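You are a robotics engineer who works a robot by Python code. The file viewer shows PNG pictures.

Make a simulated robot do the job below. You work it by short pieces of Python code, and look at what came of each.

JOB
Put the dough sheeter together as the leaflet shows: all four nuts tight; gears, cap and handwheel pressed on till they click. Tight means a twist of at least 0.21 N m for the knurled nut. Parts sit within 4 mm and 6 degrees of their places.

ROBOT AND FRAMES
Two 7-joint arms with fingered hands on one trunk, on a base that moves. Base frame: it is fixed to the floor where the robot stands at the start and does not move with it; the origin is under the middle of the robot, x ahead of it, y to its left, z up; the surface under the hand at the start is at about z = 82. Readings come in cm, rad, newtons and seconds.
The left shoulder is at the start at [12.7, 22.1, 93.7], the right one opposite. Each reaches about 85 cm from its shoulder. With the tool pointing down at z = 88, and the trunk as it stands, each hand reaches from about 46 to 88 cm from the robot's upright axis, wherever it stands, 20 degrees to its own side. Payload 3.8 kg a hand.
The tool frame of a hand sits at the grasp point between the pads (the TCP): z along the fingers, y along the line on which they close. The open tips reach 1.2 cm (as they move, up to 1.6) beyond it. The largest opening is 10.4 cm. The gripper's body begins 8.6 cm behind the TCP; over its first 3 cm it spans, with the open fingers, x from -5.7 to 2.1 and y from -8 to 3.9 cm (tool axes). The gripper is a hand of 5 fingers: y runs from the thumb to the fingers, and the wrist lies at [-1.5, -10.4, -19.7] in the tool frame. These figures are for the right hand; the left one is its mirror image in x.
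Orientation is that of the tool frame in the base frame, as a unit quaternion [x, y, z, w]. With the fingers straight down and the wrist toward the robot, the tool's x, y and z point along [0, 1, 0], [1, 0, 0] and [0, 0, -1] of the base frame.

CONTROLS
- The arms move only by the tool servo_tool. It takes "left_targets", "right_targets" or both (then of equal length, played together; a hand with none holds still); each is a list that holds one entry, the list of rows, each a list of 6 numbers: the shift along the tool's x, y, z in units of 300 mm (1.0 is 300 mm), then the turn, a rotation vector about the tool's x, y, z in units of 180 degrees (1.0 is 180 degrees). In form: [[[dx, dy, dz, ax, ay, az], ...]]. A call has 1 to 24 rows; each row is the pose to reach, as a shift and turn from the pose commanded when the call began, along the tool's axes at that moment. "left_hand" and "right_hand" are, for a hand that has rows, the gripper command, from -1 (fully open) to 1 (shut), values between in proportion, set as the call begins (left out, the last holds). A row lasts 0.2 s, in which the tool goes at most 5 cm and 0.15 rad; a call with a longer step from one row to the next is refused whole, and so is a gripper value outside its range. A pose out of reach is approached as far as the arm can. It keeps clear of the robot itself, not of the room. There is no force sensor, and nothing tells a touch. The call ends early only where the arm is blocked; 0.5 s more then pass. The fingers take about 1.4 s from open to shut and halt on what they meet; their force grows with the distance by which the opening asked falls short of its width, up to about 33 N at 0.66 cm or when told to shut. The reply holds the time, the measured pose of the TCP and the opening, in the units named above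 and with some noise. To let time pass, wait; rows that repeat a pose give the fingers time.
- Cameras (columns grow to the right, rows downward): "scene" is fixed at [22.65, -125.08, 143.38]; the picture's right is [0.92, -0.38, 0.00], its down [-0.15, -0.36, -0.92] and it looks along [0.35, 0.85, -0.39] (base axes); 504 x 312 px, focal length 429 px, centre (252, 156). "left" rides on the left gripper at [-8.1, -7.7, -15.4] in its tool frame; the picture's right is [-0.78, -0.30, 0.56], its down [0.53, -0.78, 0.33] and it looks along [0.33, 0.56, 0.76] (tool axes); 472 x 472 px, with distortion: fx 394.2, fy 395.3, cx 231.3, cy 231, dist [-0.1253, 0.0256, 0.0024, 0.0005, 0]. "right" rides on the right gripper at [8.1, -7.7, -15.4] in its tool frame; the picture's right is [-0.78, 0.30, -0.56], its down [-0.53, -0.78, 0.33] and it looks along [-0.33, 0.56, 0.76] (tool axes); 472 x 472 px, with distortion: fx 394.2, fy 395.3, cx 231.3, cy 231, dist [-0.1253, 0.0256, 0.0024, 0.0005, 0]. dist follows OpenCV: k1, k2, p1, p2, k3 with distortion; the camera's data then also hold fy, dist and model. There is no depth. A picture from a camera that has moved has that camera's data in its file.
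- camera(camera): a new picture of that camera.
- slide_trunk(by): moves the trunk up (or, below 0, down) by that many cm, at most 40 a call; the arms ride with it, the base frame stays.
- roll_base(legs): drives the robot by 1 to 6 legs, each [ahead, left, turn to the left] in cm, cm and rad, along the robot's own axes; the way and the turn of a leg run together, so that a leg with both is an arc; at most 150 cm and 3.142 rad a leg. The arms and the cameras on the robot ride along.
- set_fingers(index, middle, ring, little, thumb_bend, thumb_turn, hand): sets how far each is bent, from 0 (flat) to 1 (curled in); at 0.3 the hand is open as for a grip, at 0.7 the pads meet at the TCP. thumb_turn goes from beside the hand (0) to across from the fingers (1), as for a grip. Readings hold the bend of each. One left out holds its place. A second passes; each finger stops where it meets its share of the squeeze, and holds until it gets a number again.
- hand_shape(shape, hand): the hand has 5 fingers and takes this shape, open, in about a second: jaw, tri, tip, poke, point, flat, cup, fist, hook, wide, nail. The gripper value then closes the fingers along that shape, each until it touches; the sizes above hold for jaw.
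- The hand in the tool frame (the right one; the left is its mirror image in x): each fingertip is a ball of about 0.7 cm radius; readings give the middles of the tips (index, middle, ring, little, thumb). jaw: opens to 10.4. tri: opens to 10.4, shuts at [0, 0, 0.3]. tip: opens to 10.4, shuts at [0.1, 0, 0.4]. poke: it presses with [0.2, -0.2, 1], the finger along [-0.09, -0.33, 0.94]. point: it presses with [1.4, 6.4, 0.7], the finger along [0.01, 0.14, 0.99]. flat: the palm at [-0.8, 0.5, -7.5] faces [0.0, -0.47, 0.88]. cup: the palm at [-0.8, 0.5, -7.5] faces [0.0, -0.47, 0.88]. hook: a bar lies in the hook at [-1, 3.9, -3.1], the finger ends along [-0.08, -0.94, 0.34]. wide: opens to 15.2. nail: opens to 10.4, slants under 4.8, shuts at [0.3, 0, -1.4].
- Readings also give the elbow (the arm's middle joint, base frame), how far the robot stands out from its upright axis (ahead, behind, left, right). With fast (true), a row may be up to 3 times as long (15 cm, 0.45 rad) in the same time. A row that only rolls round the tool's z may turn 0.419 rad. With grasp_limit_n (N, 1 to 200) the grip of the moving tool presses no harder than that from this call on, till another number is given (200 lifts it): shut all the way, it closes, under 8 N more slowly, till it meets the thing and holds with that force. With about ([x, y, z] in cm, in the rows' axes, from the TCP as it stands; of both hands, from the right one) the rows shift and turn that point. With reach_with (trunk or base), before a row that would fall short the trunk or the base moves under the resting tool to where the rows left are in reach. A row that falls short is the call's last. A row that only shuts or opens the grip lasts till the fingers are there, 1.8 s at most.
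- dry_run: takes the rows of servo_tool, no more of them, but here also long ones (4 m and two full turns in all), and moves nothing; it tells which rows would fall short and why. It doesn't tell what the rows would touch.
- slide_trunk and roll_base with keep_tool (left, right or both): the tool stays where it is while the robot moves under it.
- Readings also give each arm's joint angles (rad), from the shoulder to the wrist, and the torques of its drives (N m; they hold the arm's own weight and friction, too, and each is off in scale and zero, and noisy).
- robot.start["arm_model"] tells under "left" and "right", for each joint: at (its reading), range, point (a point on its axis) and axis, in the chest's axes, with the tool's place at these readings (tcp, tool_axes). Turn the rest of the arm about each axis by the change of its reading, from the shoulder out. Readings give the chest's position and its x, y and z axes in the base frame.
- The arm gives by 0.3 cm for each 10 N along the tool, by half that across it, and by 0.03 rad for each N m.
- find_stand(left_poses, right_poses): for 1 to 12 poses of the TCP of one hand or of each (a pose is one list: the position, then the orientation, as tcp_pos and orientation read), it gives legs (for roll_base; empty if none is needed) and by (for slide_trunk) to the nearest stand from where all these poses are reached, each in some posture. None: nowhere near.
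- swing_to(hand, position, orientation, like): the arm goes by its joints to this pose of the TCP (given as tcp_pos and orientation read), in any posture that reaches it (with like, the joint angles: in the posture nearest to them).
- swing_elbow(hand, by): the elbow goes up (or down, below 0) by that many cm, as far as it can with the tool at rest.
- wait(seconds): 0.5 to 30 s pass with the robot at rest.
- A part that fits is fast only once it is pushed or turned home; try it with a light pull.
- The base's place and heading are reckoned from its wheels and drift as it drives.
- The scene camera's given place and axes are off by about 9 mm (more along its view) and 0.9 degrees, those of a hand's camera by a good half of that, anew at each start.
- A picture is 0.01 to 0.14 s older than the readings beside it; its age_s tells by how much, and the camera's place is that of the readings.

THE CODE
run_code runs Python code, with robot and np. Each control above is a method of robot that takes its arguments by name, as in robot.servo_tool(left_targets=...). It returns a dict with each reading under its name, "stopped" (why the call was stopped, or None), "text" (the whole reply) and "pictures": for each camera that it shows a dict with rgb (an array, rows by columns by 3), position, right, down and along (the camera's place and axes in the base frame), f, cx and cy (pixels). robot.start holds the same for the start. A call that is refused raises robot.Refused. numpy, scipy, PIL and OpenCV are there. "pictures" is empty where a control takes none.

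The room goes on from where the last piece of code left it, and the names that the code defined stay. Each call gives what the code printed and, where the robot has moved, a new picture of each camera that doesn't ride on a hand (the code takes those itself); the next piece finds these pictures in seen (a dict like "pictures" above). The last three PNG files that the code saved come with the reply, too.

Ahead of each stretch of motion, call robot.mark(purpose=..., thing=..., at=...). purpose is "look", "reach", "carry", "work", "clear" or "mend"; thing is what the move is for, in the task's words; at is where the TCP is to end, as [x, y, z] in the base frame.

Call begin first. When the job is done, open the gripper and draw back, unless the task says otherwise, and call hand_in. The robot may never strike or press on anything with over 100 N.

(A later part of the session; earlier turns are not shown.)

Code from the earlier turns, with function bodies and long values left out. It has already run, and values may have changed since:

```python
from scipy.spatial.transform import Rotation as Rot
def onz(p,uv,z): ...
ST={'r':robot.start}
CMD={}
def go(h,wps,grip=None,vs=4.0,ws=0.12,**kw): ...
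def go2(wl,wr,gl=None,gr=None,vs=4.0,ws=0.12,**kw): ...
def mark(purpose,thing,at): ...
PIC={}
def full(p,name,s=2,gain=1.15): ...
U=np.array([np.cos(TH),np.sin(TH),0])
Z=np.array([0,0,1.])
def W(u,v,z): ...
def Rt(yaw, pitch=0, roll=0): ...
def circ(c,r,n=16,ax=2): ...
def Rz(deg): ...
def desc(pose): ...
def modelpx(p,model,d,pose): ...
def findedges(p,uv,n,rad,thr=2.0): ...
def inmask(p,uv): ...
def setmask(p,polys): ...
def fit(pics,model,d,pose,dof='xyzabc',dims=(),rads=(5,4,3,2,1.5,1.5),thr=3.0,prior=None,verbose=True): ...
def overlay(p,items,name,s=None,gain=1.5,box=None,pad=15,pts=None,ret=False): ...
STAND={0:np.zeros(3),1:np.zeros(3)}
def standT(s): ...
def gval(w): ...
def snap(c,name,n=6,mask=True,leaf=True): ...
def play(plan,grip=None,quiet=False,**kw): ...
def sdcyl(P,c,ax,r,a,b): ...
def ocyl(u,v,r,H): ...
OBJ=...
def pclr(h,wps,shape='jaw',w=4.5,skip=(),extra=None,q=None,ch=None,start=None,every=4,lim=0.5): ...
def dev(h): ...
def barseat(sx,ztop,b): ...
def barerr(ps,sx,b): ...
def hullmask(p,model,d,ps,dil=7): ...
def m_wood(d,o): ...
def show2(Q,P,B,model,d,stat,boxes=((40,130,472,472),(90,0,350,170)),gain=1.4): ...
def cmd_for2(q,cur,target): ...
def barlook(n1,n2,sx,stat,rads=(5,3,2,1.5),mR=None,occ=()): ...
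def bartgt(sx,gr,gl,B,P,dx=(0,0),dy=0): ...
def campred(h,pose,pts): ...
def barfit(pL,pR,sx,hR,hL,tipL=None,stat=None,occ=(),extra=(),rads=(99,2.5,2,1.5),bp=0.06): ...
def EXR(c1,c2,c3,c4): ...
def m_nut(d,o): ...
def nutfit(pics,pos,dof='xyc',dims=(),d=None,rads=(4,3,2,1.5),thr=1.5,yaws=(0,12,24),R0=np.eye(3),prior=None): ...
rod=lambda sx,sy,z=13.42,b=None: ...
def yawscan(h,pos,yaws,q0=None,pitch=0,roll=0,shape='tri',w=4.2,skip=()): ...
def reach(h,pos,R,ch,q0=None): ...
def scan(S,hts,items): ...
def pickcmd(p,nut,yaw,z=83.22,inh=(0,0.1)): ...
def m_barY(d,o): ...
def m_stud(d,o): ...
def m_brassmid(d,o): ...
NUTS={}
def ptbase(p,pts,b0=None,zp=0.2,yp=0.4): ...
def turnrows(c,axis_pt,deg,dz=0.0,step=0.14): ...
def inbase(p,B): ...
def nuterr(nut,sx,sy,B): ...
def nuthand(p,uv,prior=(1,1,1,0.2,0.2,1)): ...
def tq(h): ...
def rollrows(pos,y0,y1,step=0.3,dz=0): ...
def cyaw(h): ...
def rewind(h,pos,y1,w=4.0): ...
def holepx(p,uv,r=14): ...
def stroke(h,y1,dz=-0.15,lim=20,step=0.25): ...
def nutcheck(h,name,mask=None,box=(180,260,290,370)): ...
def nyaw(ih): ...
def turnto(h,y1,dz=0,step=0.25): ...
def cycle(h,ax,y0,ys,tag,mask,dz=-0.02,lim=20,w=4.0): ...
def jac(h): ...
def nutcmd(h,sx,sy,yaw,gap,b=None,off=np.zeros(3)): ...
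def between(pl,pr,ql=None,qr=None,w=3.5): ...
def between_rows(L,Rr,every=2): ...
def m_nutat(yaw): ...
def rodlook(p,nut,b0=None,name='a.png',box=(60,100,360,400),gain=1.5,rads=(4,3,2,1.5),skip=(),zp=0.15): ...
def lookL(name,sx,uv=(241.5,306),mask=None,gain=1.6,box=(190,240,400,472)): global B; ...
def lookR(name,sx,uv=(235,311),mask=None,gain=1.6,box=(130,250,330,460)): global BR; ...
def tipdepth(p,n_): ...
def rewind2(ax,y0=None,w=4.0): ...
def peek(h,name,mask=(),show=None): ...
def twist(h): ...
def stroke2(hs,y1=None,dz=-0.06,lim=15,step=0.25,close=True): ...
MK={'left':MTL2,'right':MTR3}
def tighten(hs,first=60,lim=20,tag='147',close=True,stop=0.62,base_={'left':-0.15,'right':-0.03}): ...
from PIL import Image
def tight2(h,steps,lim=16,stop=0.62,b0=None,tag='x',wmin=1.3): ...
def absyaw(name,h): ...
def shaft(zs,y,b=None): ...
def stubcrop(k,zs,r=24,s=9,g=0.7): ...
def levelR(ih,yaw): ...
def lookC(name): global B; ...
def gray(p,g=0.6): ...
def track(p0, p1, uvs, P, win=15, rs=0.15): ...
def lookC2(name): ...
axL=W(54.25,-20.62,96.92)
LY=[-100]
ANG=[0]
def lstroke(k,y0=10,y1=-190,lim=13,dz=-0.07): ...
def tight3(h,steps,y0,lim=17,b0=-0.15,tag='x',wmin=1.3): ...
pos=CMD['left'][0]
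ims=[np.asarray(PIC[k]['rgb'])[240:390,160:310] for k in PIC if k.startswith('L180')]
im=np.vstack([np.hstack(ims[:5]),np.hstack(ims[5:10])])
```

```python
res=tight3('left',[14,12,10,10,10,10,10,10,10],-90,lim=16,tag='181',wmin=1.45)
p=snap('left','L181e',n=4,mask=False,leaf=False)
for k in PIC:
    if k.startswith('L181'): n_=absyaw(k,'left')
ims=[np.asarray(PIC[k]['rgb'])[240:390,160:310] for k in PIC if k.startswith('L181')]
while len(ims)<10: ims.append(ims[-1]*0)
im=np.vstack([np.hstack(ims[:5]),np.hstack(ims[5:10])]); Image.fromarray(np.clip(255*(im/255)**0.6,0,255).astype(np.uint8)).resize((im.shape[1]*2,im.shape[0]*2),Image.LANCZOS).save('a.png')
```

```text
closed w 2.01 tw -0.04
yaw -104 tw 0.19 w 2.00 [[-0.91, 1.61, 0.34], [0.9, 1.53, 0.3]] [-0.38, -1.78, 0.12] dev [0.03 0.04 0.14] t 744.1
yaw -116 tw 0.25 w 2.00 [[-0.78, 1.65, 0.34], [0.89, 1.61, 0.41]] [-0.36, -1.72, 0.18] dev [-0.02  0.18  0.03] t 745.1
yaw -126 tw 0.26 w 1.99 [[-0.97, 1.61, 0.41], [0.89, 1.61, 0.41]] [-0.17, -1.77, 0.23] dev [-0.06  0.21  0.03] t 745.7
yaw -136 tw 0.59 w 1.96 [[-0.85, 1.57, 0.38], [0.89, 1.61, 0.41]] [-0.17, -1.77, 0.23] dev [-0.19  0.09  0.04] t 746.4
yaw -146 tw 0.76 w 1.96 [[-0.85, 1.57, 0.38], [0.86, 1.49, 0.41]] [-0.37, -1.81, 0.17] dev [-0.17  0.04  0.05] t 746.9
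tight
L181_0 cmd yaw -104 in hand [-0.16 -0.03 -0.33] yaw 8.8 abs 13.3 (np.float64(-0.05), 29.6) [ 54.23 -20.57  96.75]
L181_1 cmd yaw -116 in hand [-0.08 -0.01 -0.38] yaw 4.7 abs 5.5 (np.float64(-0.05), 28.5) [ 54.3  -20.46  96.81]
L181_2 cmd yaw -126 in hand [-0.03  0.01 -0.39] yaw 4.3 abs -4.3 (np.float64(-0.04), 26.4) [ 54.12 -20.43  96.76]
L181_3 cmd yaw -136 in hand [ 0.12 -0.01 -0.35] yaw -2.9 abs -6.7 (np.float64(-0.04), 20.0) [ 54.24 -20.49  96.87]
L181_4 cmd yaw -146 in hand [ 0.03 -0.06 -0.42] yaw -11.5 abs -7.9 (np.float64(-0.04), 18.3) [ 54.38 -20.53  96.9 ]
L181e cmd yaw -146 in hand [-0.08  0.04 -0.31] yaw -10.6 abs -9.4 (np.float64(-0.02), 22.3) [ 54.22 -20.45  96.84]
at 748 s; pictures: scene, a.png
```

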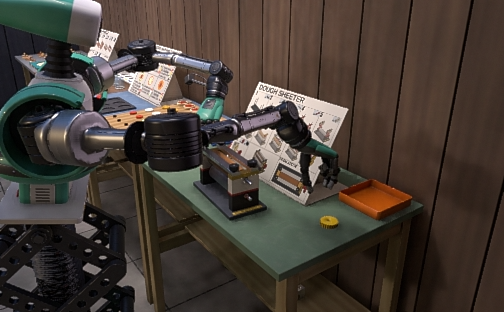

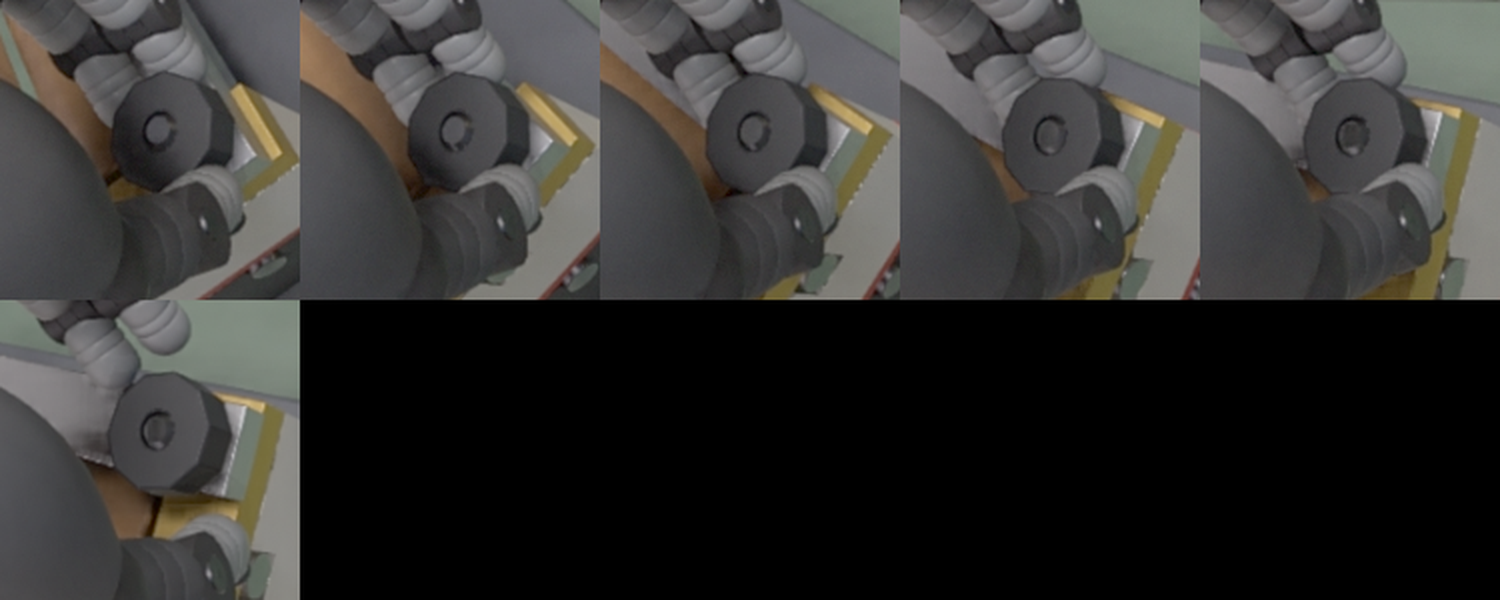

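```python
NUTS[(-1,1)]=-8.5
def twp(p,h):
    r=p['rd']; Rs,ts=standT(STAND[p['stand']]); R=Rs@Rot.from_quat(r[h+'_orientation']).as_matrix(); return np.degrees(Rot.from_matrix(R@p['cmd'][h][1].T).as_rotvec()[2])
keys=list(PIC.keys())
for k in keys[keys.index('R122_0'):keys.index('R132')+2]:
    if k.startswith('R'):
        p=PIC[k]; print('tw %.2f w %.2f t %.1f'%(twp(p,'right'),p['rd']['right_gripper_width'],p['rd']['t']),end=' '); absyaw(k,'right')
print('free strokes RF, end of stroke:',[(k,round(twp(PIC[k],'right'),2)) for k in keys if k.startswith('R14') and k.endswith('c')])
print('left:',[(k,round(twp(PIC[k],'left'),2)) for k in keys if k.startswith('L14') and k.endswith('c')])
```

```text
tw 0.14 w 1.66 t 494.8 R122_0 cmd yaw 14 in hand [ 0.04  0.1  -0.38] yaw 2.6 abs -6.6 (np.float64(0.05), 26.9) [ 57.86 -40.01  96.78]
tw -0.01 w 1.62 t 496.3 R122_1 cmd yaw -48 in hand [ 0.11  0.15 -0.31] yaw 3.7 abs 2.2 (np.float64(0.05), 9.4) [ 57.78 -40.07  96.72]
tw -0.01 w 3.96 t 500.2 R123o cmd yaw 122 in hand [-0.12  0.   -0.2 ] yaw -5.8 abs 1.8 (np.float64(0.03), 29.2) [ 57.93 -40.03  96.76]
tw 0.09 w 1.51 t 503.4 R123_0 cmd yaw 40 in hand [-0.18 -0.01 -0.3 ] yaw -14.4 abs 0.3 (np.float64(0.01), 34.8) [ 57.93 -40.07  96.85]
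tw 0.04 w 1.49 t 504.4 R124 cmd yaw 22 in hand [-0.13  0.01 -0.35] yaw -14.5 abs -17.4 (np.float64(0.01), 29.5) [ 57.74 -40.13  96.87]
tw 0.10 w 1.49 t 505.6 R125 cmd yaw -32 in hand [-0.16  0.08 -0.23] yaw -13.9 abs -0.1 (np.float64(0.01), 10.3) [ 57.83 -40.16  96.71]
tw 0.20 w 1.58 t 506.4 R126 cmd yaw -50 in hand [-0.13  0.06 -0.19] yaw -11.3 abs 15.5 (np.float64(0.0), 8.3) [ 57.84 -40.2   96.79]
tw 0.10 w 4.16 t 510.5 R127o cmd yaw 122 in hand [-0.13 -0.   -0.18] yaw -17.5 abs 13.7 (np.float64(-0.02), 31.1) [ 57.84 -40.14  96.75]
tw 0.23 w 1.71 t 513.4 R127_0 cmd yaw 68 in hand [-0.14 -0.03 -0.31] yaw 8.3 abs 6.0 (np.float64(-0.03), 29.0) [ 57.81 -40.16  96.83]
tw -0.12 w 1.66 t 514.5 R128 cmd yaw 50 in hand [-0.09 -0.01 -0.26] yaw 10.1 abs -14.1 (np.float64(-0.03), 34.9) [ 57.89 -40.08  96.86]
tw 0.40 w 1.70 t 515.7 R129_0 cmd yaw -4 in hand [-0.14  0.09 -0.26] yaw -4.0 abs -17.7 (np.float64(-0.02), 22.7) [ 57.85 -40.04  96.79]
tw 0.56 w 1.73 t 516.8 R130 cmd yaw -22 in hand [-0.17  0.16 -0.22] yaw -8.0 abs 4.5 (np.float64(-0.03), 18.6) [ 57.82 -40.05  96.88]
tw 0.81 w 1.70 t 517.7 R131_0 cmd yaw -37 in hand [-0.17  0.15 -0.2 ] yaw -10.6 abs -7.7 (np.float64(-0.06), 9.9) [ 57.92 -40.2   96.73]
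tw -0.11 w 0.79 t 518.7 R131_1 cmd yaw -52 in hand [ 0.35  0.3  -0.59] yaw 16.6 abs -14.8 (np.float64(0.09), 2.6) [ 58.91 -40.28  97.22]
tw -0.26 w 4.48 t 520.0 R132 cmd yaw -52 in hand [-0.24  0.09  0.21] yaw 11.1 abs -9.3 (np.float64(-0.03), 12.0) [ 57.76 -40.28  96.67]
free strokes RF, end of stroke: [('R143_0c', np.float64(0.09)), ('R143_1c', np.float64(-0.42)), ('R143_2c', np.float64(-0.06)), ('R144_0c', np.float64(-0.01)), ('R144_1c', np.float64(-0.16)), ('R144_2c', np.float64(0.2)), ('R145c', np.float64(-0.16))]
left: [('L143_0c', np.float64(-0.06)), ('L143_1c', np.float64(-0.42)), ('L143_2c', np.float64(-0.16)), ('L144_0c', np.float64(-0.06)), ('L144_1c', np.float64(-0.32)), ('L144_2c', np.float64(-0.16)), ('L145c', np.float64(-0.06))]
at 748 s; pictures: none, as the robot has not moved
```

```python
OBJ['nLF']=(lambda c:(lambda P:sdcyl(P,c,Z,1.4,-1.5,0)))(W(54.27,-20.5,96.85))
axRB=W(57.71,-40.05,96.55); axRF=W(52.14,-39.44,96.55)
pl,Rl=CMD['left']
wl=[(pl+Z*3.5,Rl,2.5),(W(65,-8,101.5),Rt(-110)),(W(78,3,99),Rt(-75,2,6)),(W(88,5,92),Rt(-55,2,10))]
wr=[(W(62,-49,101),Rt(20,0,-5)),(axRB+Z*3.2,Rt(45)),(axRB,Rt(45),1.2)]
ql=pclr('left',wl,'tri',4.0,skip=('nLF',),every=4); qr=pclr('right',wr,'tri',4.0,skip=('nRB','rods','barB'),every=3)
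```

```text
[ 54.2 -20.6  98.1] [(1.6, 'rods', 'tip'), (1.7, 'barF', 'tip'), (2.0, 'nLB', 'tip')] e 0.000 jm 0.49
[ 57.8 -16.4 100.4] [(3.2, 'nLB', 'tip'), (3.2, 'rods', 'tip'), (4.1, 'barF', 'tip')] e 0.000 jm 0.50
[ 62.6 -10.8 101.1] [(6.8, 'nLB', 'tip'), (7.7, 'barB', 'tip'), (7.7, 'rods', 'tip')] e 0.000 jm 0.55
[ 67.9  -5.6 100.9] [(9.6, 'leaflet', 'curled'), (11.0, 'wedge', 'curled'), (12.9, 'nLB', 'finger')] e 0.000 jm 0.62
[73.7 -0.7 99.8] [(4.9, 'leaflet', 'tip'), (10.7, 'wedge', 'finger'), (14.3, 'wheel', 'tip')] e 0.000 jm 0.69
[79.4  3.3 98. ] [(4.5, 'leaflet', 'finger'), (12.4, 'wedge', 'finger'), (12.4, 'wheel', 'tip')] e 0.000 jm 0.68
[85.1  4.4 94. ] [(6.0, 'leaflet', 'palm'), (9.6, 'wheel', 'tip'), (10.1, 'blue1', 'tip')] e 0.000 jm 0.64
[88.  5. 92.] [(7.8, 'gearB', 'tip'), (7.8, 'wall', 'palm'), (7.9, 'leaflet', 'palm')] e 0.000 jm 0.62
q [ 1.92  1.11 -1.95  1.14  2.08 -0.79 -0.82]
[ 65.3 -56.1  95.2] [(10.7, 'gearA', 'tip'), (10.7, 'leaflet', 'finger'), (11.8, 'nRF', 'cam')] e 0.000 jm 0.77
[ 63.3 -51.8  98.7] [(11.0, 'wood', 'tip'), (11.1, 'stack', 'tip'), (11.8, 'leaflet', 'tip')] e 0.000 jm 0.84
[ 61.3 -47.5 100.8] [(8.2, 'stack', 'tip'), (9.2, 'wood', 'tip'), (9.7, 'nRF', 'tip')] e 0.000 jm 0.80
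[ 59.1 -43.  100.2] [(5.1, 'stack', 'tip'), (5.6, 'nRF', 'tip'), (6.2, 'barF', 'tip')] e 0.000 jm 0.75
[ 57.7 -40.   98.7] [(2.5, 'nRF', 'tip'), (3.3, 'barF', 'tip'), (3.5, 'stack', 'tip')] e 0.000 jm 0.72
[ 57.7 -40.   96.6] [(1.4, 'stack', 'tip'), (2.2, 'barF', 'tip'), (2.2, 'nRF', 'tip')] e 0.000 jm 0.71
q [ 1.83  0.86 -1.63  1.8   1.8  -0.95 -0.26]
at 748 s; pictures: none, as the robot has not moved
```

```python
mark('reach','right-back knurled nut (to try its tightness); far gear with the left hand',axRB)
go2(wl,wr,vs=4.0,ws=0.13)
p,n_,ih=peek('right','R182',MK['right'],show='a.png'); pl=snap('left','L182',n=8,mask=True,leaf=False); full(pl,'b.png',2,1.3)
```

```text
left uvz [87.88  5.1  92.51] d [-0.12  0.1   0.51] drot [ 0.1 -0.3 -0. ] yaw -55.0 z [ 0.17  0.07 -0.98] w 4.04 q [ 1.89  1.12 -1.89  1.13  2.05 -0.81 -0.81] elb [ 48.  22. 116.] t 752.9
right uvz [ 57.53 -40.06  96.46] d [-0.18 -0.01 -0.09] drot [ 0.  -0.3 -0.2] yaw 44.8 z [ 0. -0. -1.] w 3.98 q [ 1.82  0.86 -1.63  1.81  1.78 -0.94 -0.25] elb [ 22. -64. 116.] t 752.9
  right R182 depth (np.float64(-0.05), 32.6) in hand [-0.09  0.14 -0.34] yaw -3.9 abs -5.4 tcp z 96.55 dev [-0.18 -0.01 -0.09] twist deg -0.2
at 753 s; pictures: scene, a.png, b.png
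```

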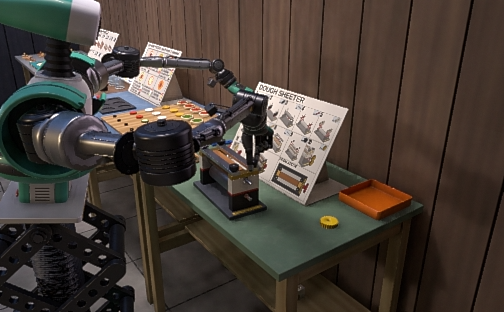

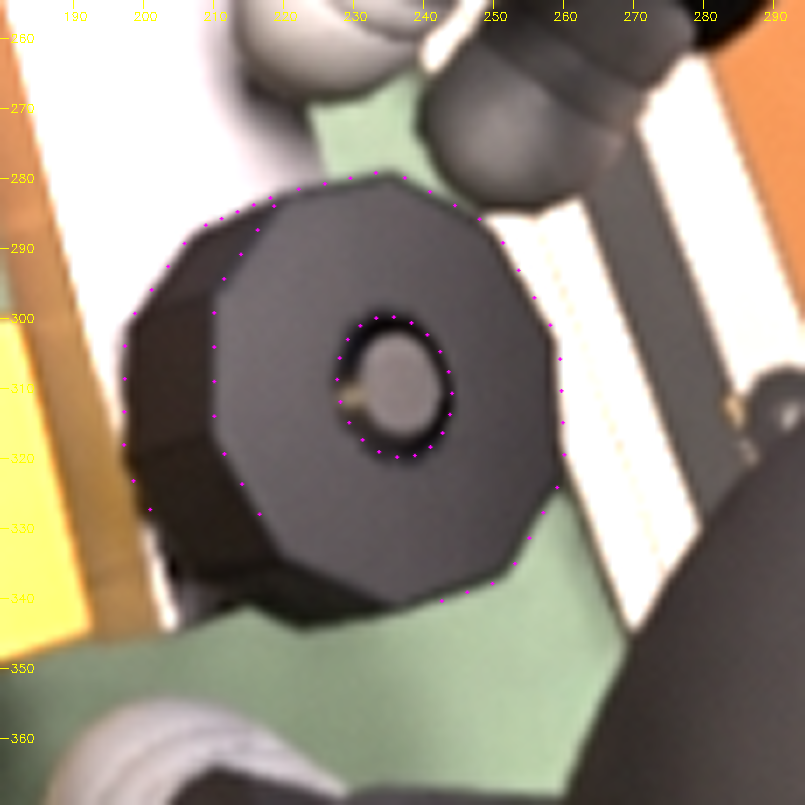

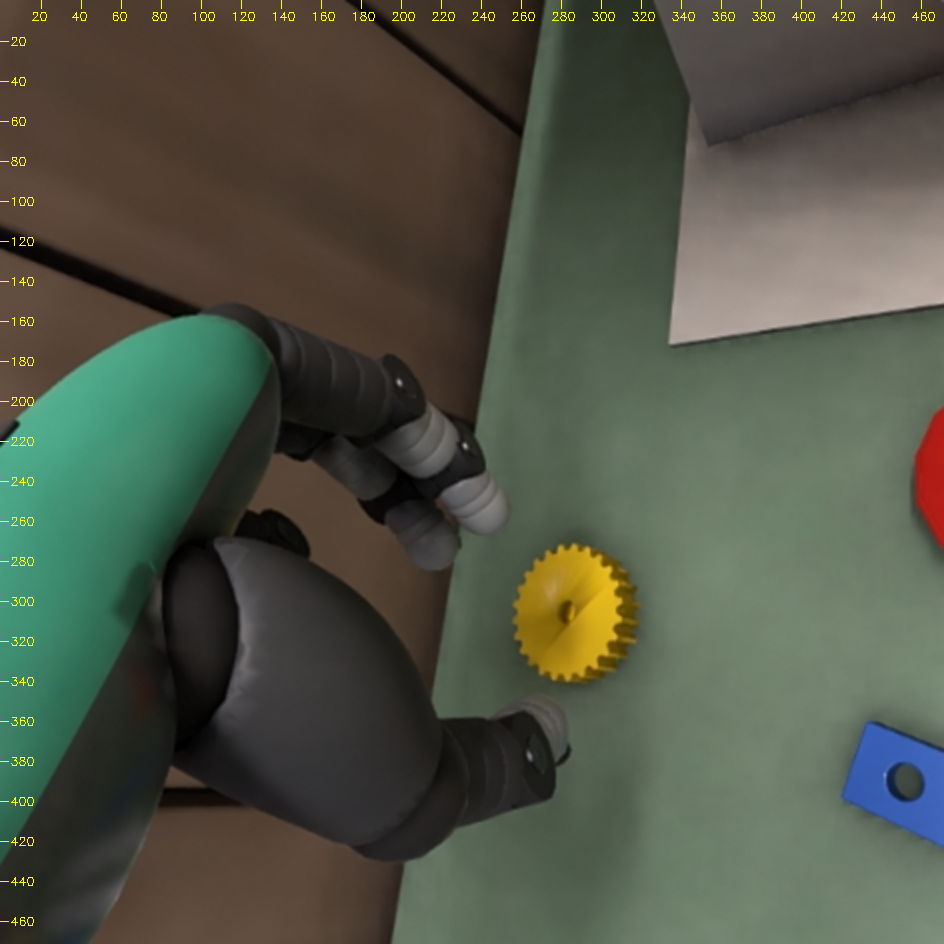

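```python
mark('work','right-back knurled nut',axRB)
res=tight3('right',[14,9,8,7,7],45,lim=16,b0=0.0,tag='183',wmin=1.4)
p=snap('right','R183e',n=4,mask=False,leaf=False)
for k in PIC:
    if k.startswith('R183'): n_=absyaw(k,'right')
ims=[np.asarray(PIC[k]['rgb'])[240:390,160:310] for k in PIC if k.startswith('R183')]
while len(ims)<6: ims.append(ims[-1]*0)
im=np.hstack(ims); Image.fromarray(np.clip(255*(im/255)**0.6,0,255).astype(np.uint8)).resize((im.shape[1]*2,im.shape[0]*2),Image.LANCZOS).save('a.png')
```

```text
closed w 2.02 tw -0.23
yaw 31 tw 0.27 w 1.69 [[0.93, 1.2, 0.39], [-0.73, 1.63, 0.35]] [-0.38, -1.88, 0.24] dev [-0.03  0.35  0.05] t 755.0
yaw 22 tw 0.55 w 1.75 [[0.86, 1.11, 0.3], [-0.81, 1.76, 0.38]] [-0.48, -1.84, 0.16] dev [-0.16  0.53 -0.09] t 755.7
yaw 14 tw 0.55 w 1.75 [[1.02, 1.27, 0.45], [-0.99, 1.69, 0.41]] [-0.25, -1.8, 0.26] dev [-0.12  0.25 -0.11] t 756.2
tight
R183_0 cmd yaw 31 in hand [-0.29  0.   -0.3 ] yaw -15.7 abs -7.0 (np.float64(-0.04), 29.4) [ 57.8  -40.12  96.86]
R183_1 cmd yaw 22 in hand [-0.36 -0.   -0.34] yaw 10.1 abs -5.4 (np.float64(-0.05), 25.0) [ 57.77 -40.    96.82]
R183_2 cmd yaw 14 in hand [-0.24  0.05 -0.35] yaw 6.8 abs -10.2 (np.float64(-0.05), 26.6) [ 57.74 -40.01  96.72]
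R183e cmd yaw 14 in hand [-0.    0.01 -0.39] yaw 5.2 abs -9.4 (np.float64(-0.02), 25.9) [ 57.77 -40.16  96.76]
at 758 s; pictures: scene, a.png
```

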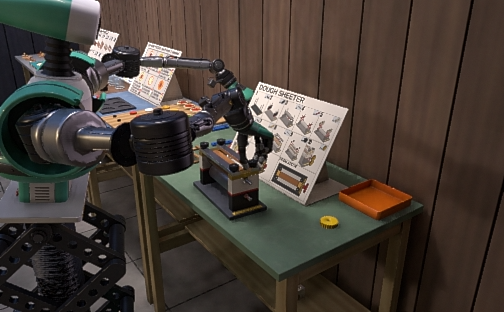

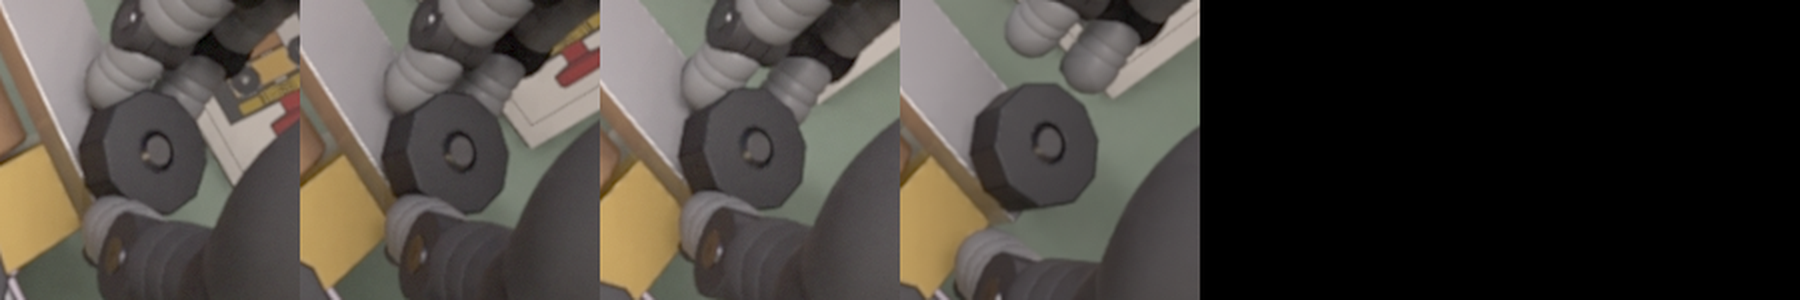

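```python
mark('reach','right-front knurled nut (to try its tightness)',axRF)
go('right',[(axRB+Z*2.4,Rt(20),1.5),(axRF+Z*2.4,Rt(55),2.0),(axRF,Rt(60),1.2)],ws=0.14)
p,n_,ih=peek('right','R184s',MK['right'],show='b.png')
```

```text
right uvz [ 52.02 -39.51  96.62] d [-0.12 -0.07  0.07] drot [-0.1 -0.3  0.2] yaw 60.2 z [ 0.01 -0.   -1.  ] w 4.11 q [ 1.77  0.97 -1.57  1.93  1.92 -1.03 -0.54] elb [ 19. -65. 115.] t 760.0
  right R184s depth (np.float64(-0.03), 31.7) in hand [-0.04  0.14 -0.18] yaw 1.3 abs 4.9 tcp z 96.63 dev [-0.12 -0.07  0.07] twist deg 0.2
at 760 s; pictures: scene, b.png
```

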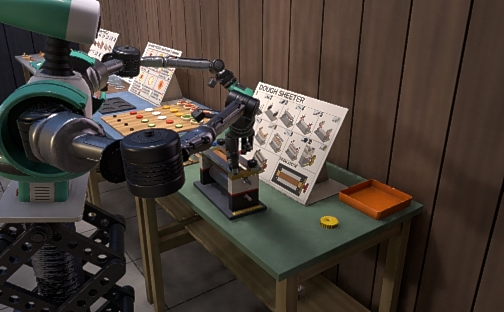

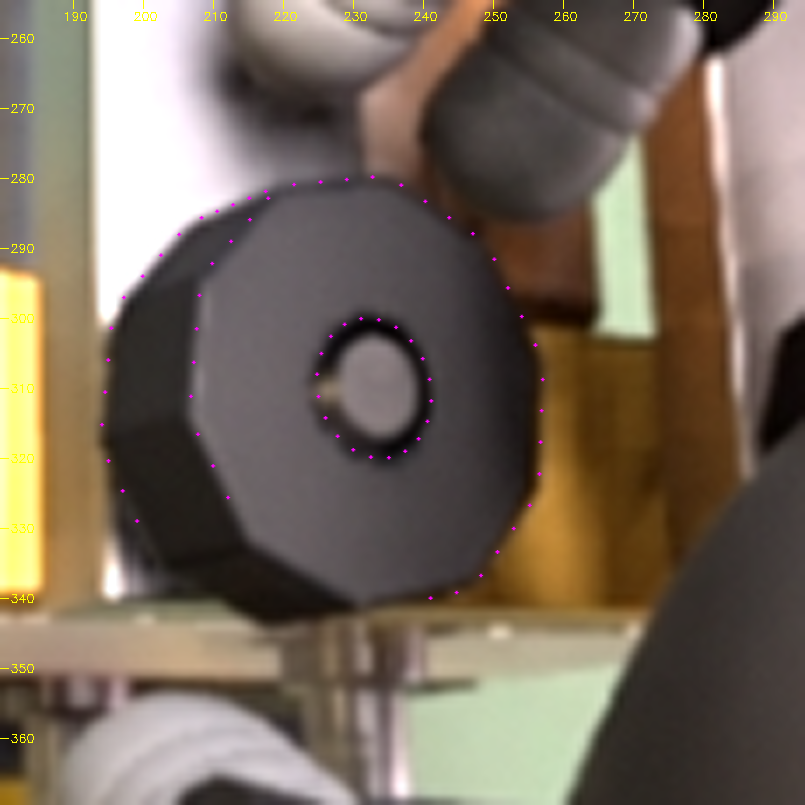

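```python
assert np.hypot(*ih[0][:2])<0.35
mark('work','right-front knurled nut',axRF)
res=tight3('right',[14,9,8,7,7,7],60,lim=16,b0=0.0,tag='184',wmin=1.4)
p=snap('right','R184e',n=4,mask=False,leaf=False)
for k in PIC:
    if k.startswith('R184'): n_=absyaw(k,'right')
ims=[np.asarray(PIC[k]['rgb'])[240:390,160:310] for k in PIC if k.startswith('R184')]
while len(ims)<8: ims.append(ims[-1]*0)
im=np.vstack([np.hstack(ims[:4]),np.hstack(ims[4:8])]); Image.fromarray(np.clip(255*(im/255)**0.6,0,255).astype(np.uint8)).resize((im.shape[1]*2,im.shape[0]*2),Image.LANCZOS).save('a.png')
```

```text
closed w 1.78 tw 0.16
yaw 46 tw 0.33 w 1.72 [[0.88, 1.39, 0.42], [-0.9, 1.62, 0.43]] [-0.28, -1.78, 0.3] dev [-0.18  0.14  0.  ] t 763.2
yaw 37 tw 0.55 w 1.73 [[0.91, 1.31, 0.35], [-0.8, 1.71, 0.42]] [-0.36, -1.82, 0.28] dev [-0.22  0.25  0.03] t 763.8
yaw 29 tw 0.53 w 1.78 [[0.87, 1.21, 0.25], [-0.73, 1.84, 0.37]] [-0.36, -1.82, 0.28] dev [-0.23  0.3   0.04] t 764.5
tight
R184s cmd yaw 60 in hand [-0.04  0.14 -0.18] yaw 1.3 abs 4.9 (np.float64(-0.03), 31.7) [ 52.19 -39.5   96.81]
R184_0 cmd yaw 46 in hand [-0.18  0.04 -0.22] yaw -11.9 abs 4.3 (np.float64(-0.04), 27.9) [ 52.08 -39.44  96.65]
R184_1 cmd yaw 37 in hand [-0.29  0.04 -0.24] yaw 15.3 abs 4.1 (np.float64(-0.06), 27.4) [ 52.18 -39.48  96.83]
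R184_2 cmd yaw 29 in hand [-0.35  0.05 -0.22] yaw 5.3 abs 6.2 (np.float64(-0.05), 29.8) [ 52.08 -39.49  96.77]
R184e cmd yaw 29 in hand [-0.05  0.15 -0.28] yaw 4.6 abs 6.3 (np.float64(-0.04), 27.1) [ 52.23 -39.39  96.63]
at 767 s; pictures: scene, a.png
```

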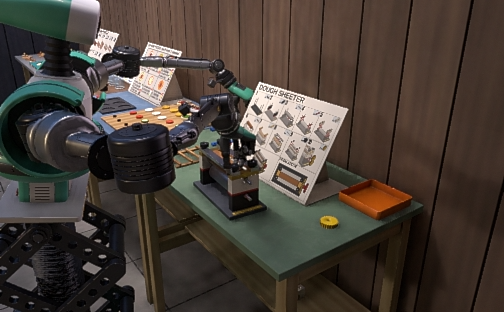

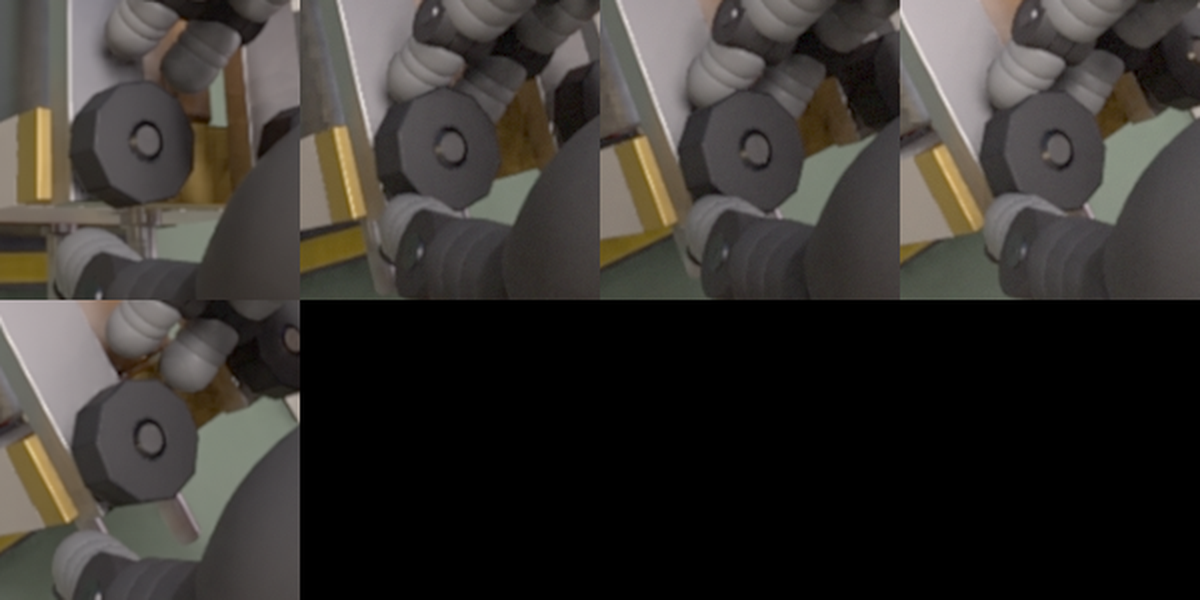

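```python
NUTS[(-1,-1)]=4.5
def m_gear(d,o):
    N=24; pch=2*np.pi/N; Ro,Ri,wt,wr,H=d['Ro'],d['Ri'],d['wt'],d['wr'],d['H']; E=[]; vis=[]
    P=lambda r,a,z=0:np.array([r*np.cos(a),r*np.sin(a),z])
    for i in range(N):
        a=i*pch; pts=[P(Ri,a-wr*pch),P(Ro,a-wt*pch),P(Ro,a+wt*pch),P(Ri,a+wr*pch),P(Ri,a+(1-wr)*pch)]
        for k in range(4):
            t=pts[k+1]-pts[k]; E.append(np.r_[(pts[k]+pts[k+1])/2,t/np.linalg.norm(t)]); vis.append(True)
        t=pts[2]-pts[1]; m=P(Ro,a,-H); E.append(np.r_[m,t/np.linalg.norm(t)]); w=o-m; w[2]=0; vis.append(w@P(1,a)/np.linalg.norm(w)>0.55)
    E=np.vstack([np.array(E),circ((0,0,0),d['hr'],12)]); return E,np.array(vis+[d.get('hole',True)]*12)
GD=dict(Ro=2.55,Ri=2.28,wt=0.13,wr=0.33,H=1.0,hr=0.42,hole=False)
def gearfit(pics,pose,dof='xyc',dims=(),d=None,phases=(0,3.75,7.5,11.25),prior=None,rads=(2.5,2,1.5,1.2),thr=2.5):
    best=None
    for y in phases:
        ps_,dd=fit(pics,m_gear,d or GD,(pose[0],pose[1]@Rz(y)),dof,dims,rads,thr,prior=prior,verbose=False); sc=0
        for p in pics:
            uv,n,vis=modelpx(p,m_gear,dd,ps_); off,ok,g=findedges(p,uv,n,1.2,thr); ok&=vis&~inmask(p,uv); sc+=(np.exp(-off[ok]**2/0.15)*np.clip(g[ok]/8,0,1)).sum()
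        if best is None or sc>best[0]: best=(sc,ps_,dd)
    print('gear',desc(best[1]),{k:round(float(best[2][k]),3) for k in dims},'score %.1f'%best[0]); return best[1],best[2]
pA=PIC['R170']; setmask(pA,[])
gA,_=gearfit([pA],(onz(pA,(140.7,283),83.1),np.eye(3)))
gA,dA=gearfit([pA],gA,dims=('Ro','Ri','wt','wr','H'),phases=(0,))
overlay(pA,[(m_gear,dA,gA)],'a.png',gain=1.5,box=(95,238,180,328),s=11)
pB=PIC['L182']; setmask(pB,[])
gB,_=gearfit([pB],(onz(pB,(283,306),83.1),np.eye(3)),d=dA)
setmask(PIC['L171'],[np.array([(150,330),(290,330),(288,390),(270,410),(150,440)])]); setmask(PIC['L170'],[np.array([(150,357),(248,359),(262,348),(290,350),(290,420),(150,440)])])
gB,dB=gearfit([pB,PIC['L171'],PIC['L170']],gB,dof='xyzc',dims=('Ro','Ri','wt','wr','H'),d=dA,phases=(0,),rads=(3.5,2.5,2,1.5,1.2))
overlay(PIC['L171'],[(m_gear,dB,gB)],'b.png',gain=1.5,box=(260,385,375,472),s=9)
overlay(pB,[(m_gear,dB,gB)],'c.png',gain=1.5,box=(245,262,330,350),s=10)
```

```text
gear uvz [ 69.14 -58.62  83.1 ] yaw -5.07 zaxis [0. 0. 1.] {} score 28.5
gear uvz [ 69.14 -58.61  83.1 ] yaw -5.33 zaxis [0. 0. 1.] {'Ro': 2.557, 'Ri': 2.374, 'wt': -0.001, 'wr': 0.542, 'H': 0.435} score 31.1
gear uvz [92.78  4.2  83.1 ] yaw -7.70 zaxis [0. 0. 1.] {} score 29.2
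gear uvz [92.81  4.19 83.07] yaw -1.92 zaxis [0. 0. 1.] {'Ro': 2.444, 'Ri': 2.587, 'wt': -0.001, 'wr': 2.099, 'H': 0.847} score 80.8
at 767 s; pictures: a.png, b.png, c.png
```

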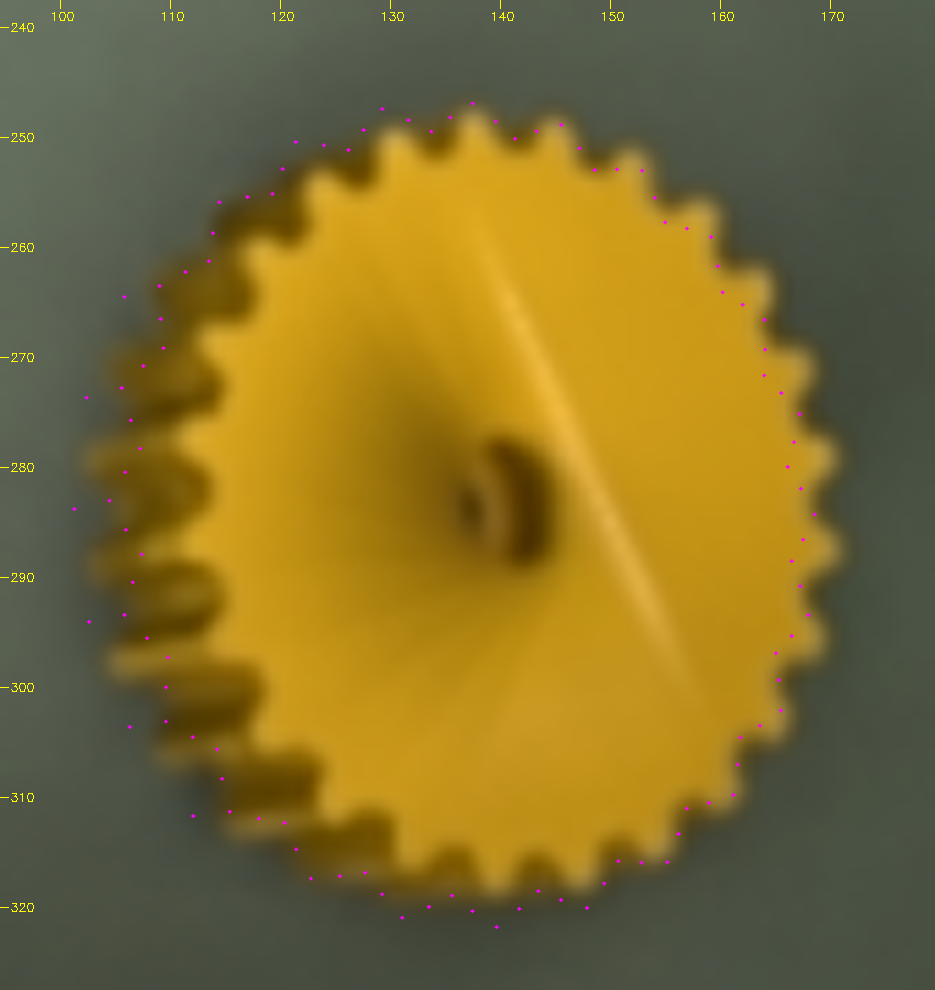

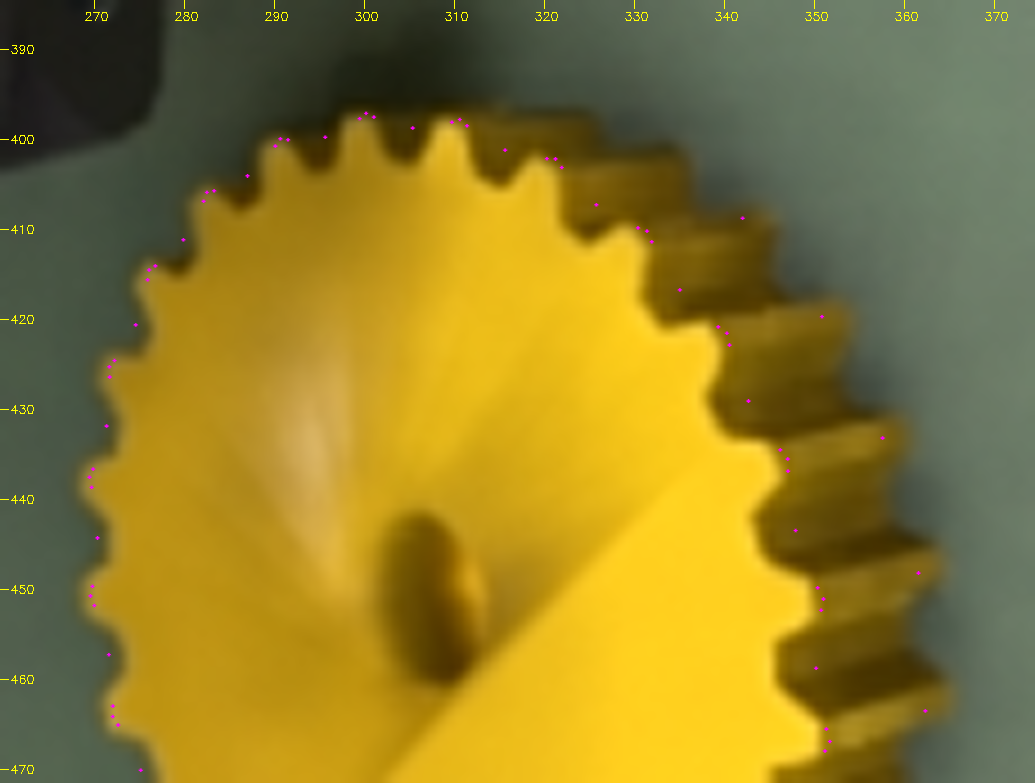

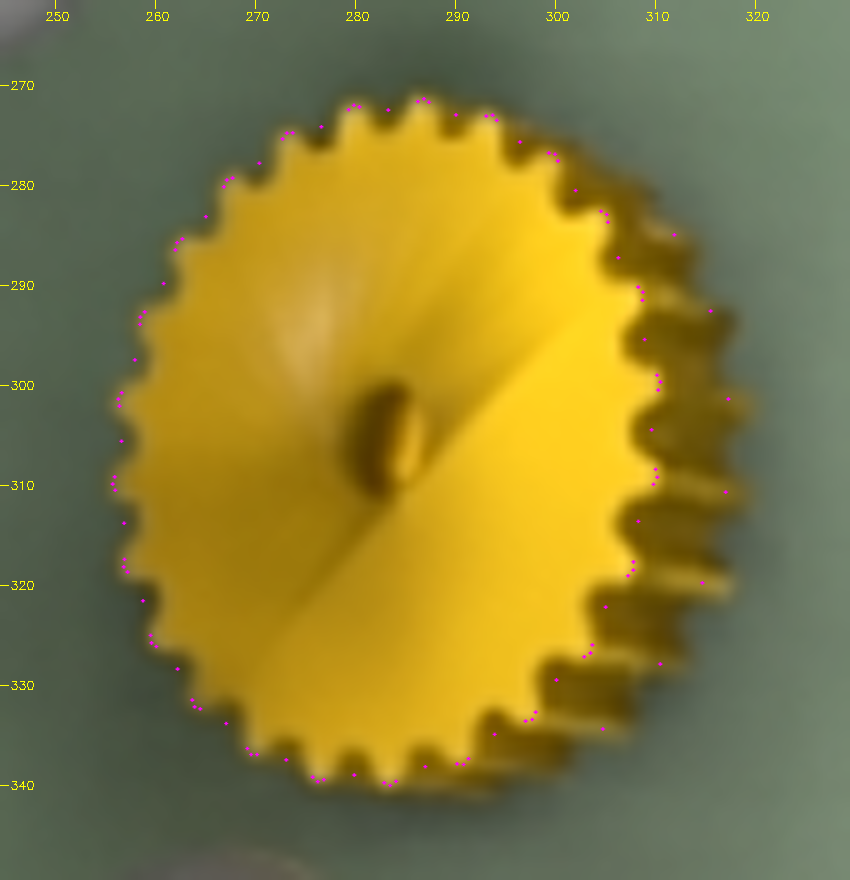

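```python
GD=dict(Ro=2.43,Ri=2.19,wt=0.14,wr=0.33,H=1.05,hr=0.42,hole=False)
gB,dB=gearfit([pB,PIC['L171'],PIC['L170']],(gB[0],gB[1]),dof='xyzc',dims=('Ro','Ri','H'),phases=(0,),rads=(2,1.5,1.2,1.2))
gA,_=gearfit([pA],(onz(pA,(141,283.3),gB[0][2]),np.eye(3)),d=dB,phases=np.arange(0,15,2.5),rads=(2,1.5,1.2))
gA2,_=gearfit([pA],gA,dof='xyzabc',d=dB,phases=(0,),rads=(1.5,1.2))
overlay(pA,[(m_gear,dB,gA)],'a.png',gain=1.5,box=(95,238,180,328),s=10)
overlay(PIC['L171'],[(m_gear,dict(dB,hole=True),gB)],'b.png',gain=1.5,box=(260,385,375,472),s=9)
```

```text
gear uvz [92.81  4.19 83.11] yaw -1.70 zaxis [0. 0. 1.] {'Ro': 2.438, 'Ri': 2.202, 'H': 1.123} score 112.0
gear uvz [ 69.33 -58.86  83.11] yaw -12.86 zaxis [0. 0. 1.] {} score 93.4
gear uvz [ 69.33 -58.86  83.12] yaw -12.82 zaxis [-0.001 -0.     1.   ] {} score 92.8
at 767 s; pictures: a.png, b.png
```

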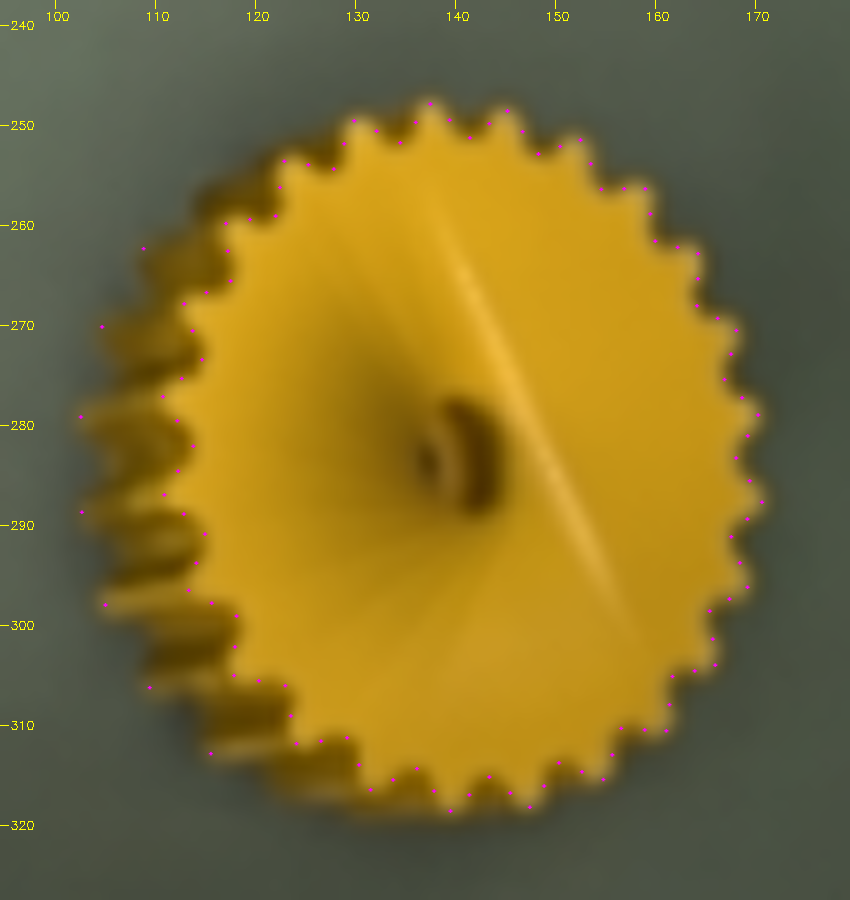

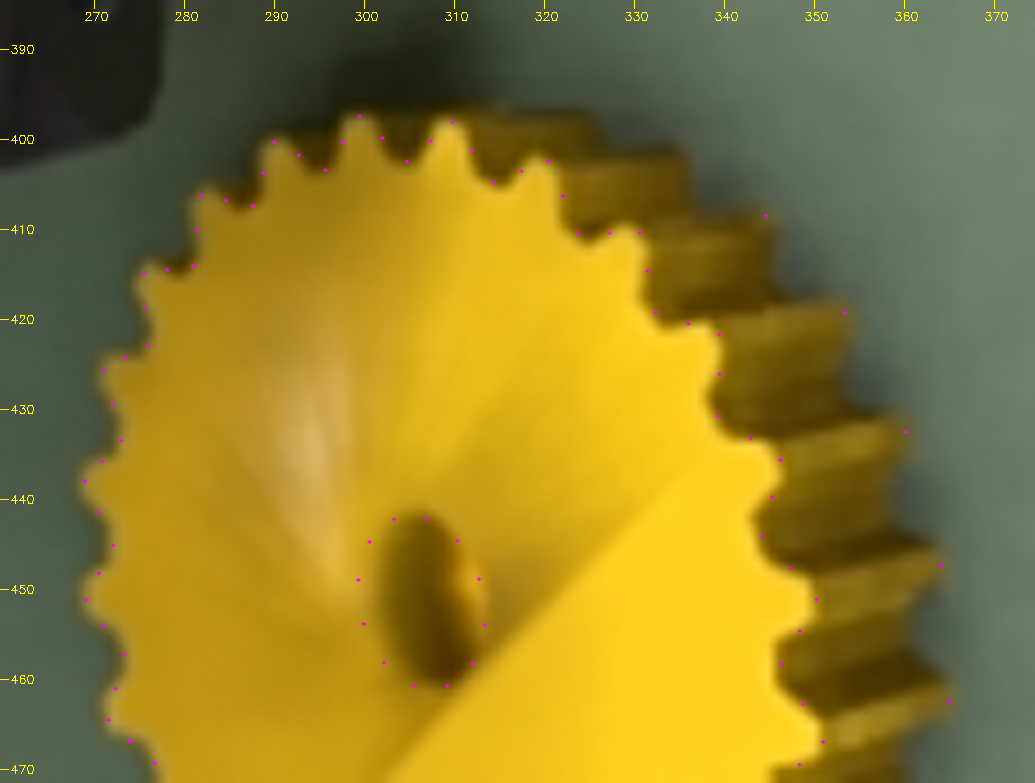

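```python
GD=dict(dB); OBJ['gearA']=ocyl(69.33,-58.86,2.45,1.12); OBJ['gearB']=ocyl(92.81,4.19,2.45,1.12)
RA=Rt(-6,0,-11); RBp=Rt(-52,1,6)
tA=gA[0]-RA@np.array([0,0.08,0.37]); tA[2]=83.35
tB=gB[0]-RBp@np.array([0,0.08,0.37]); tB[2]=83.3
pr,Rr=CMD['right']
wr=[(pr+Z*3,Rr,2.0),(W(60,-50,99),Rt(10,0,-5)),(tA+Z*3.5,RA)]
wl=[(tB+Z*3.5,RBp,2.0)]
ql=pclr('left',wl+[(tB,RBp)],'tri',6.4,skip=('gearB',),every=3); qr=pclr('right',wr+[(tA,RA)],'tri',6.4,skip=('gearA','nRF'),every=4)
```

```text
[89.2  4.8 90.7] [(6.5, 'wall', 'palm'), (7.4, 'table', 'tip'), (7.7, 'blue1', 'tip')] e 0.000 jm 0.69
[92.7  4.2 86.8] [(2.6, 'wall', 'palm'), (3.5, 'table', 'tip'), (7.5, 'blue1', 'tip')] e 0.000 jm 0.47
[92.7  4.2 83.3] [(0.0, 'table', 'tip'), (2.6, 'wall', 'palm'), (6.6, 'blue1', 'tip')] e 0.000 jm 0.33
q [ 1.55  0.69 -1.75  0.37  2.35 -0.9  -1.17]
[ 52.1 -39.4  98. ] [(0.5, 'nRB', 'tip'), (1.4, 'rods', 'tip'), (1.7, 'barB', 'tip')] e 0.000 jm 0.39
[ 55.5 -44.   99.3] [(1.5, 'nRB', 'tip'), (2.1, 'rods', 'tip'), (2.9, 'barB', 'tip')] e 0.000 jm 0.51
[ 60. -50.  99.] [(8.4, 'wood', 'tip'), (8.6, 'nRB', 'tip'), (8.8, 'barB', 'tip')] e 0.000 jm 0.69
[ 64.1 -53.9  93.6] [(8.8, 'leaflet', 'tip'), (9.5, 'nRB', 'cam'), (9.8, 'rods', 'cam')] e 0.000 jm 0.81
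[ 68.2 -57.8  88.2] [(4.9, 'table', 'tip'), (5.9, 'nRB', 'cam'), (6.7, 'rods', 'cam')] e 0.000 jm 0.77
[ 69.3 -58.8  83.4] [(0.1, 'table', 'tip'), (5.3, 'barB', 'cam'), (5.3, 'nRB', 'cam')] e 0.000 jm 0.74
q [ 1.67  0.63 -1.83  1.24  1.1  -0.78  0.57]
at 767 s; pictures: none, as the robot has not moved
```

```python
mark('reach','gears',tA)
wr=[(pr+Z*3.2-U*0.3,Rr,3.3),(W(60,-50,99),Rt(10,0,-5)),(tA+Z*3.5,RA)]
go2(wl,wr,gl=gval(6.4),gr=gval(6.4),vs=4.0,ws=0.13)
pl=snap('left','L185',mask=False,leaf=False); pr=snap('right','R185',mask=False,leaf=False)
full(pl,'a.png',2,1.3); full(pr,'b.png',2,1.3)
```

```text
left uvz [92.8   4.27 86.97] d [0.07 0.03 0.17] drot [ 0.1 -0.2 -0.1] yaw -52.1 z [ 0.1   0.05 -0.99] w 6.13 q [ 1.64  0.78 -1.76  0.54  2.26 -0.9  -1.05] elb [ 53.  13. 112.] t 769.2
right uvz [ 69.56 -58.82  86.94] d [ 0.3  -0.04  0.09] drot [ 0.   0.1 -0.2] yaw -6.2 z [-0.02 -0.19 -0.98] w 6.2 q [ 1.74  0.64 -1.82  1.26  1.16 -0.84  0.53] elb [ 28. -61. 113.] t 769.2
at 769 s; pictures: scene, a.png, b.png
```

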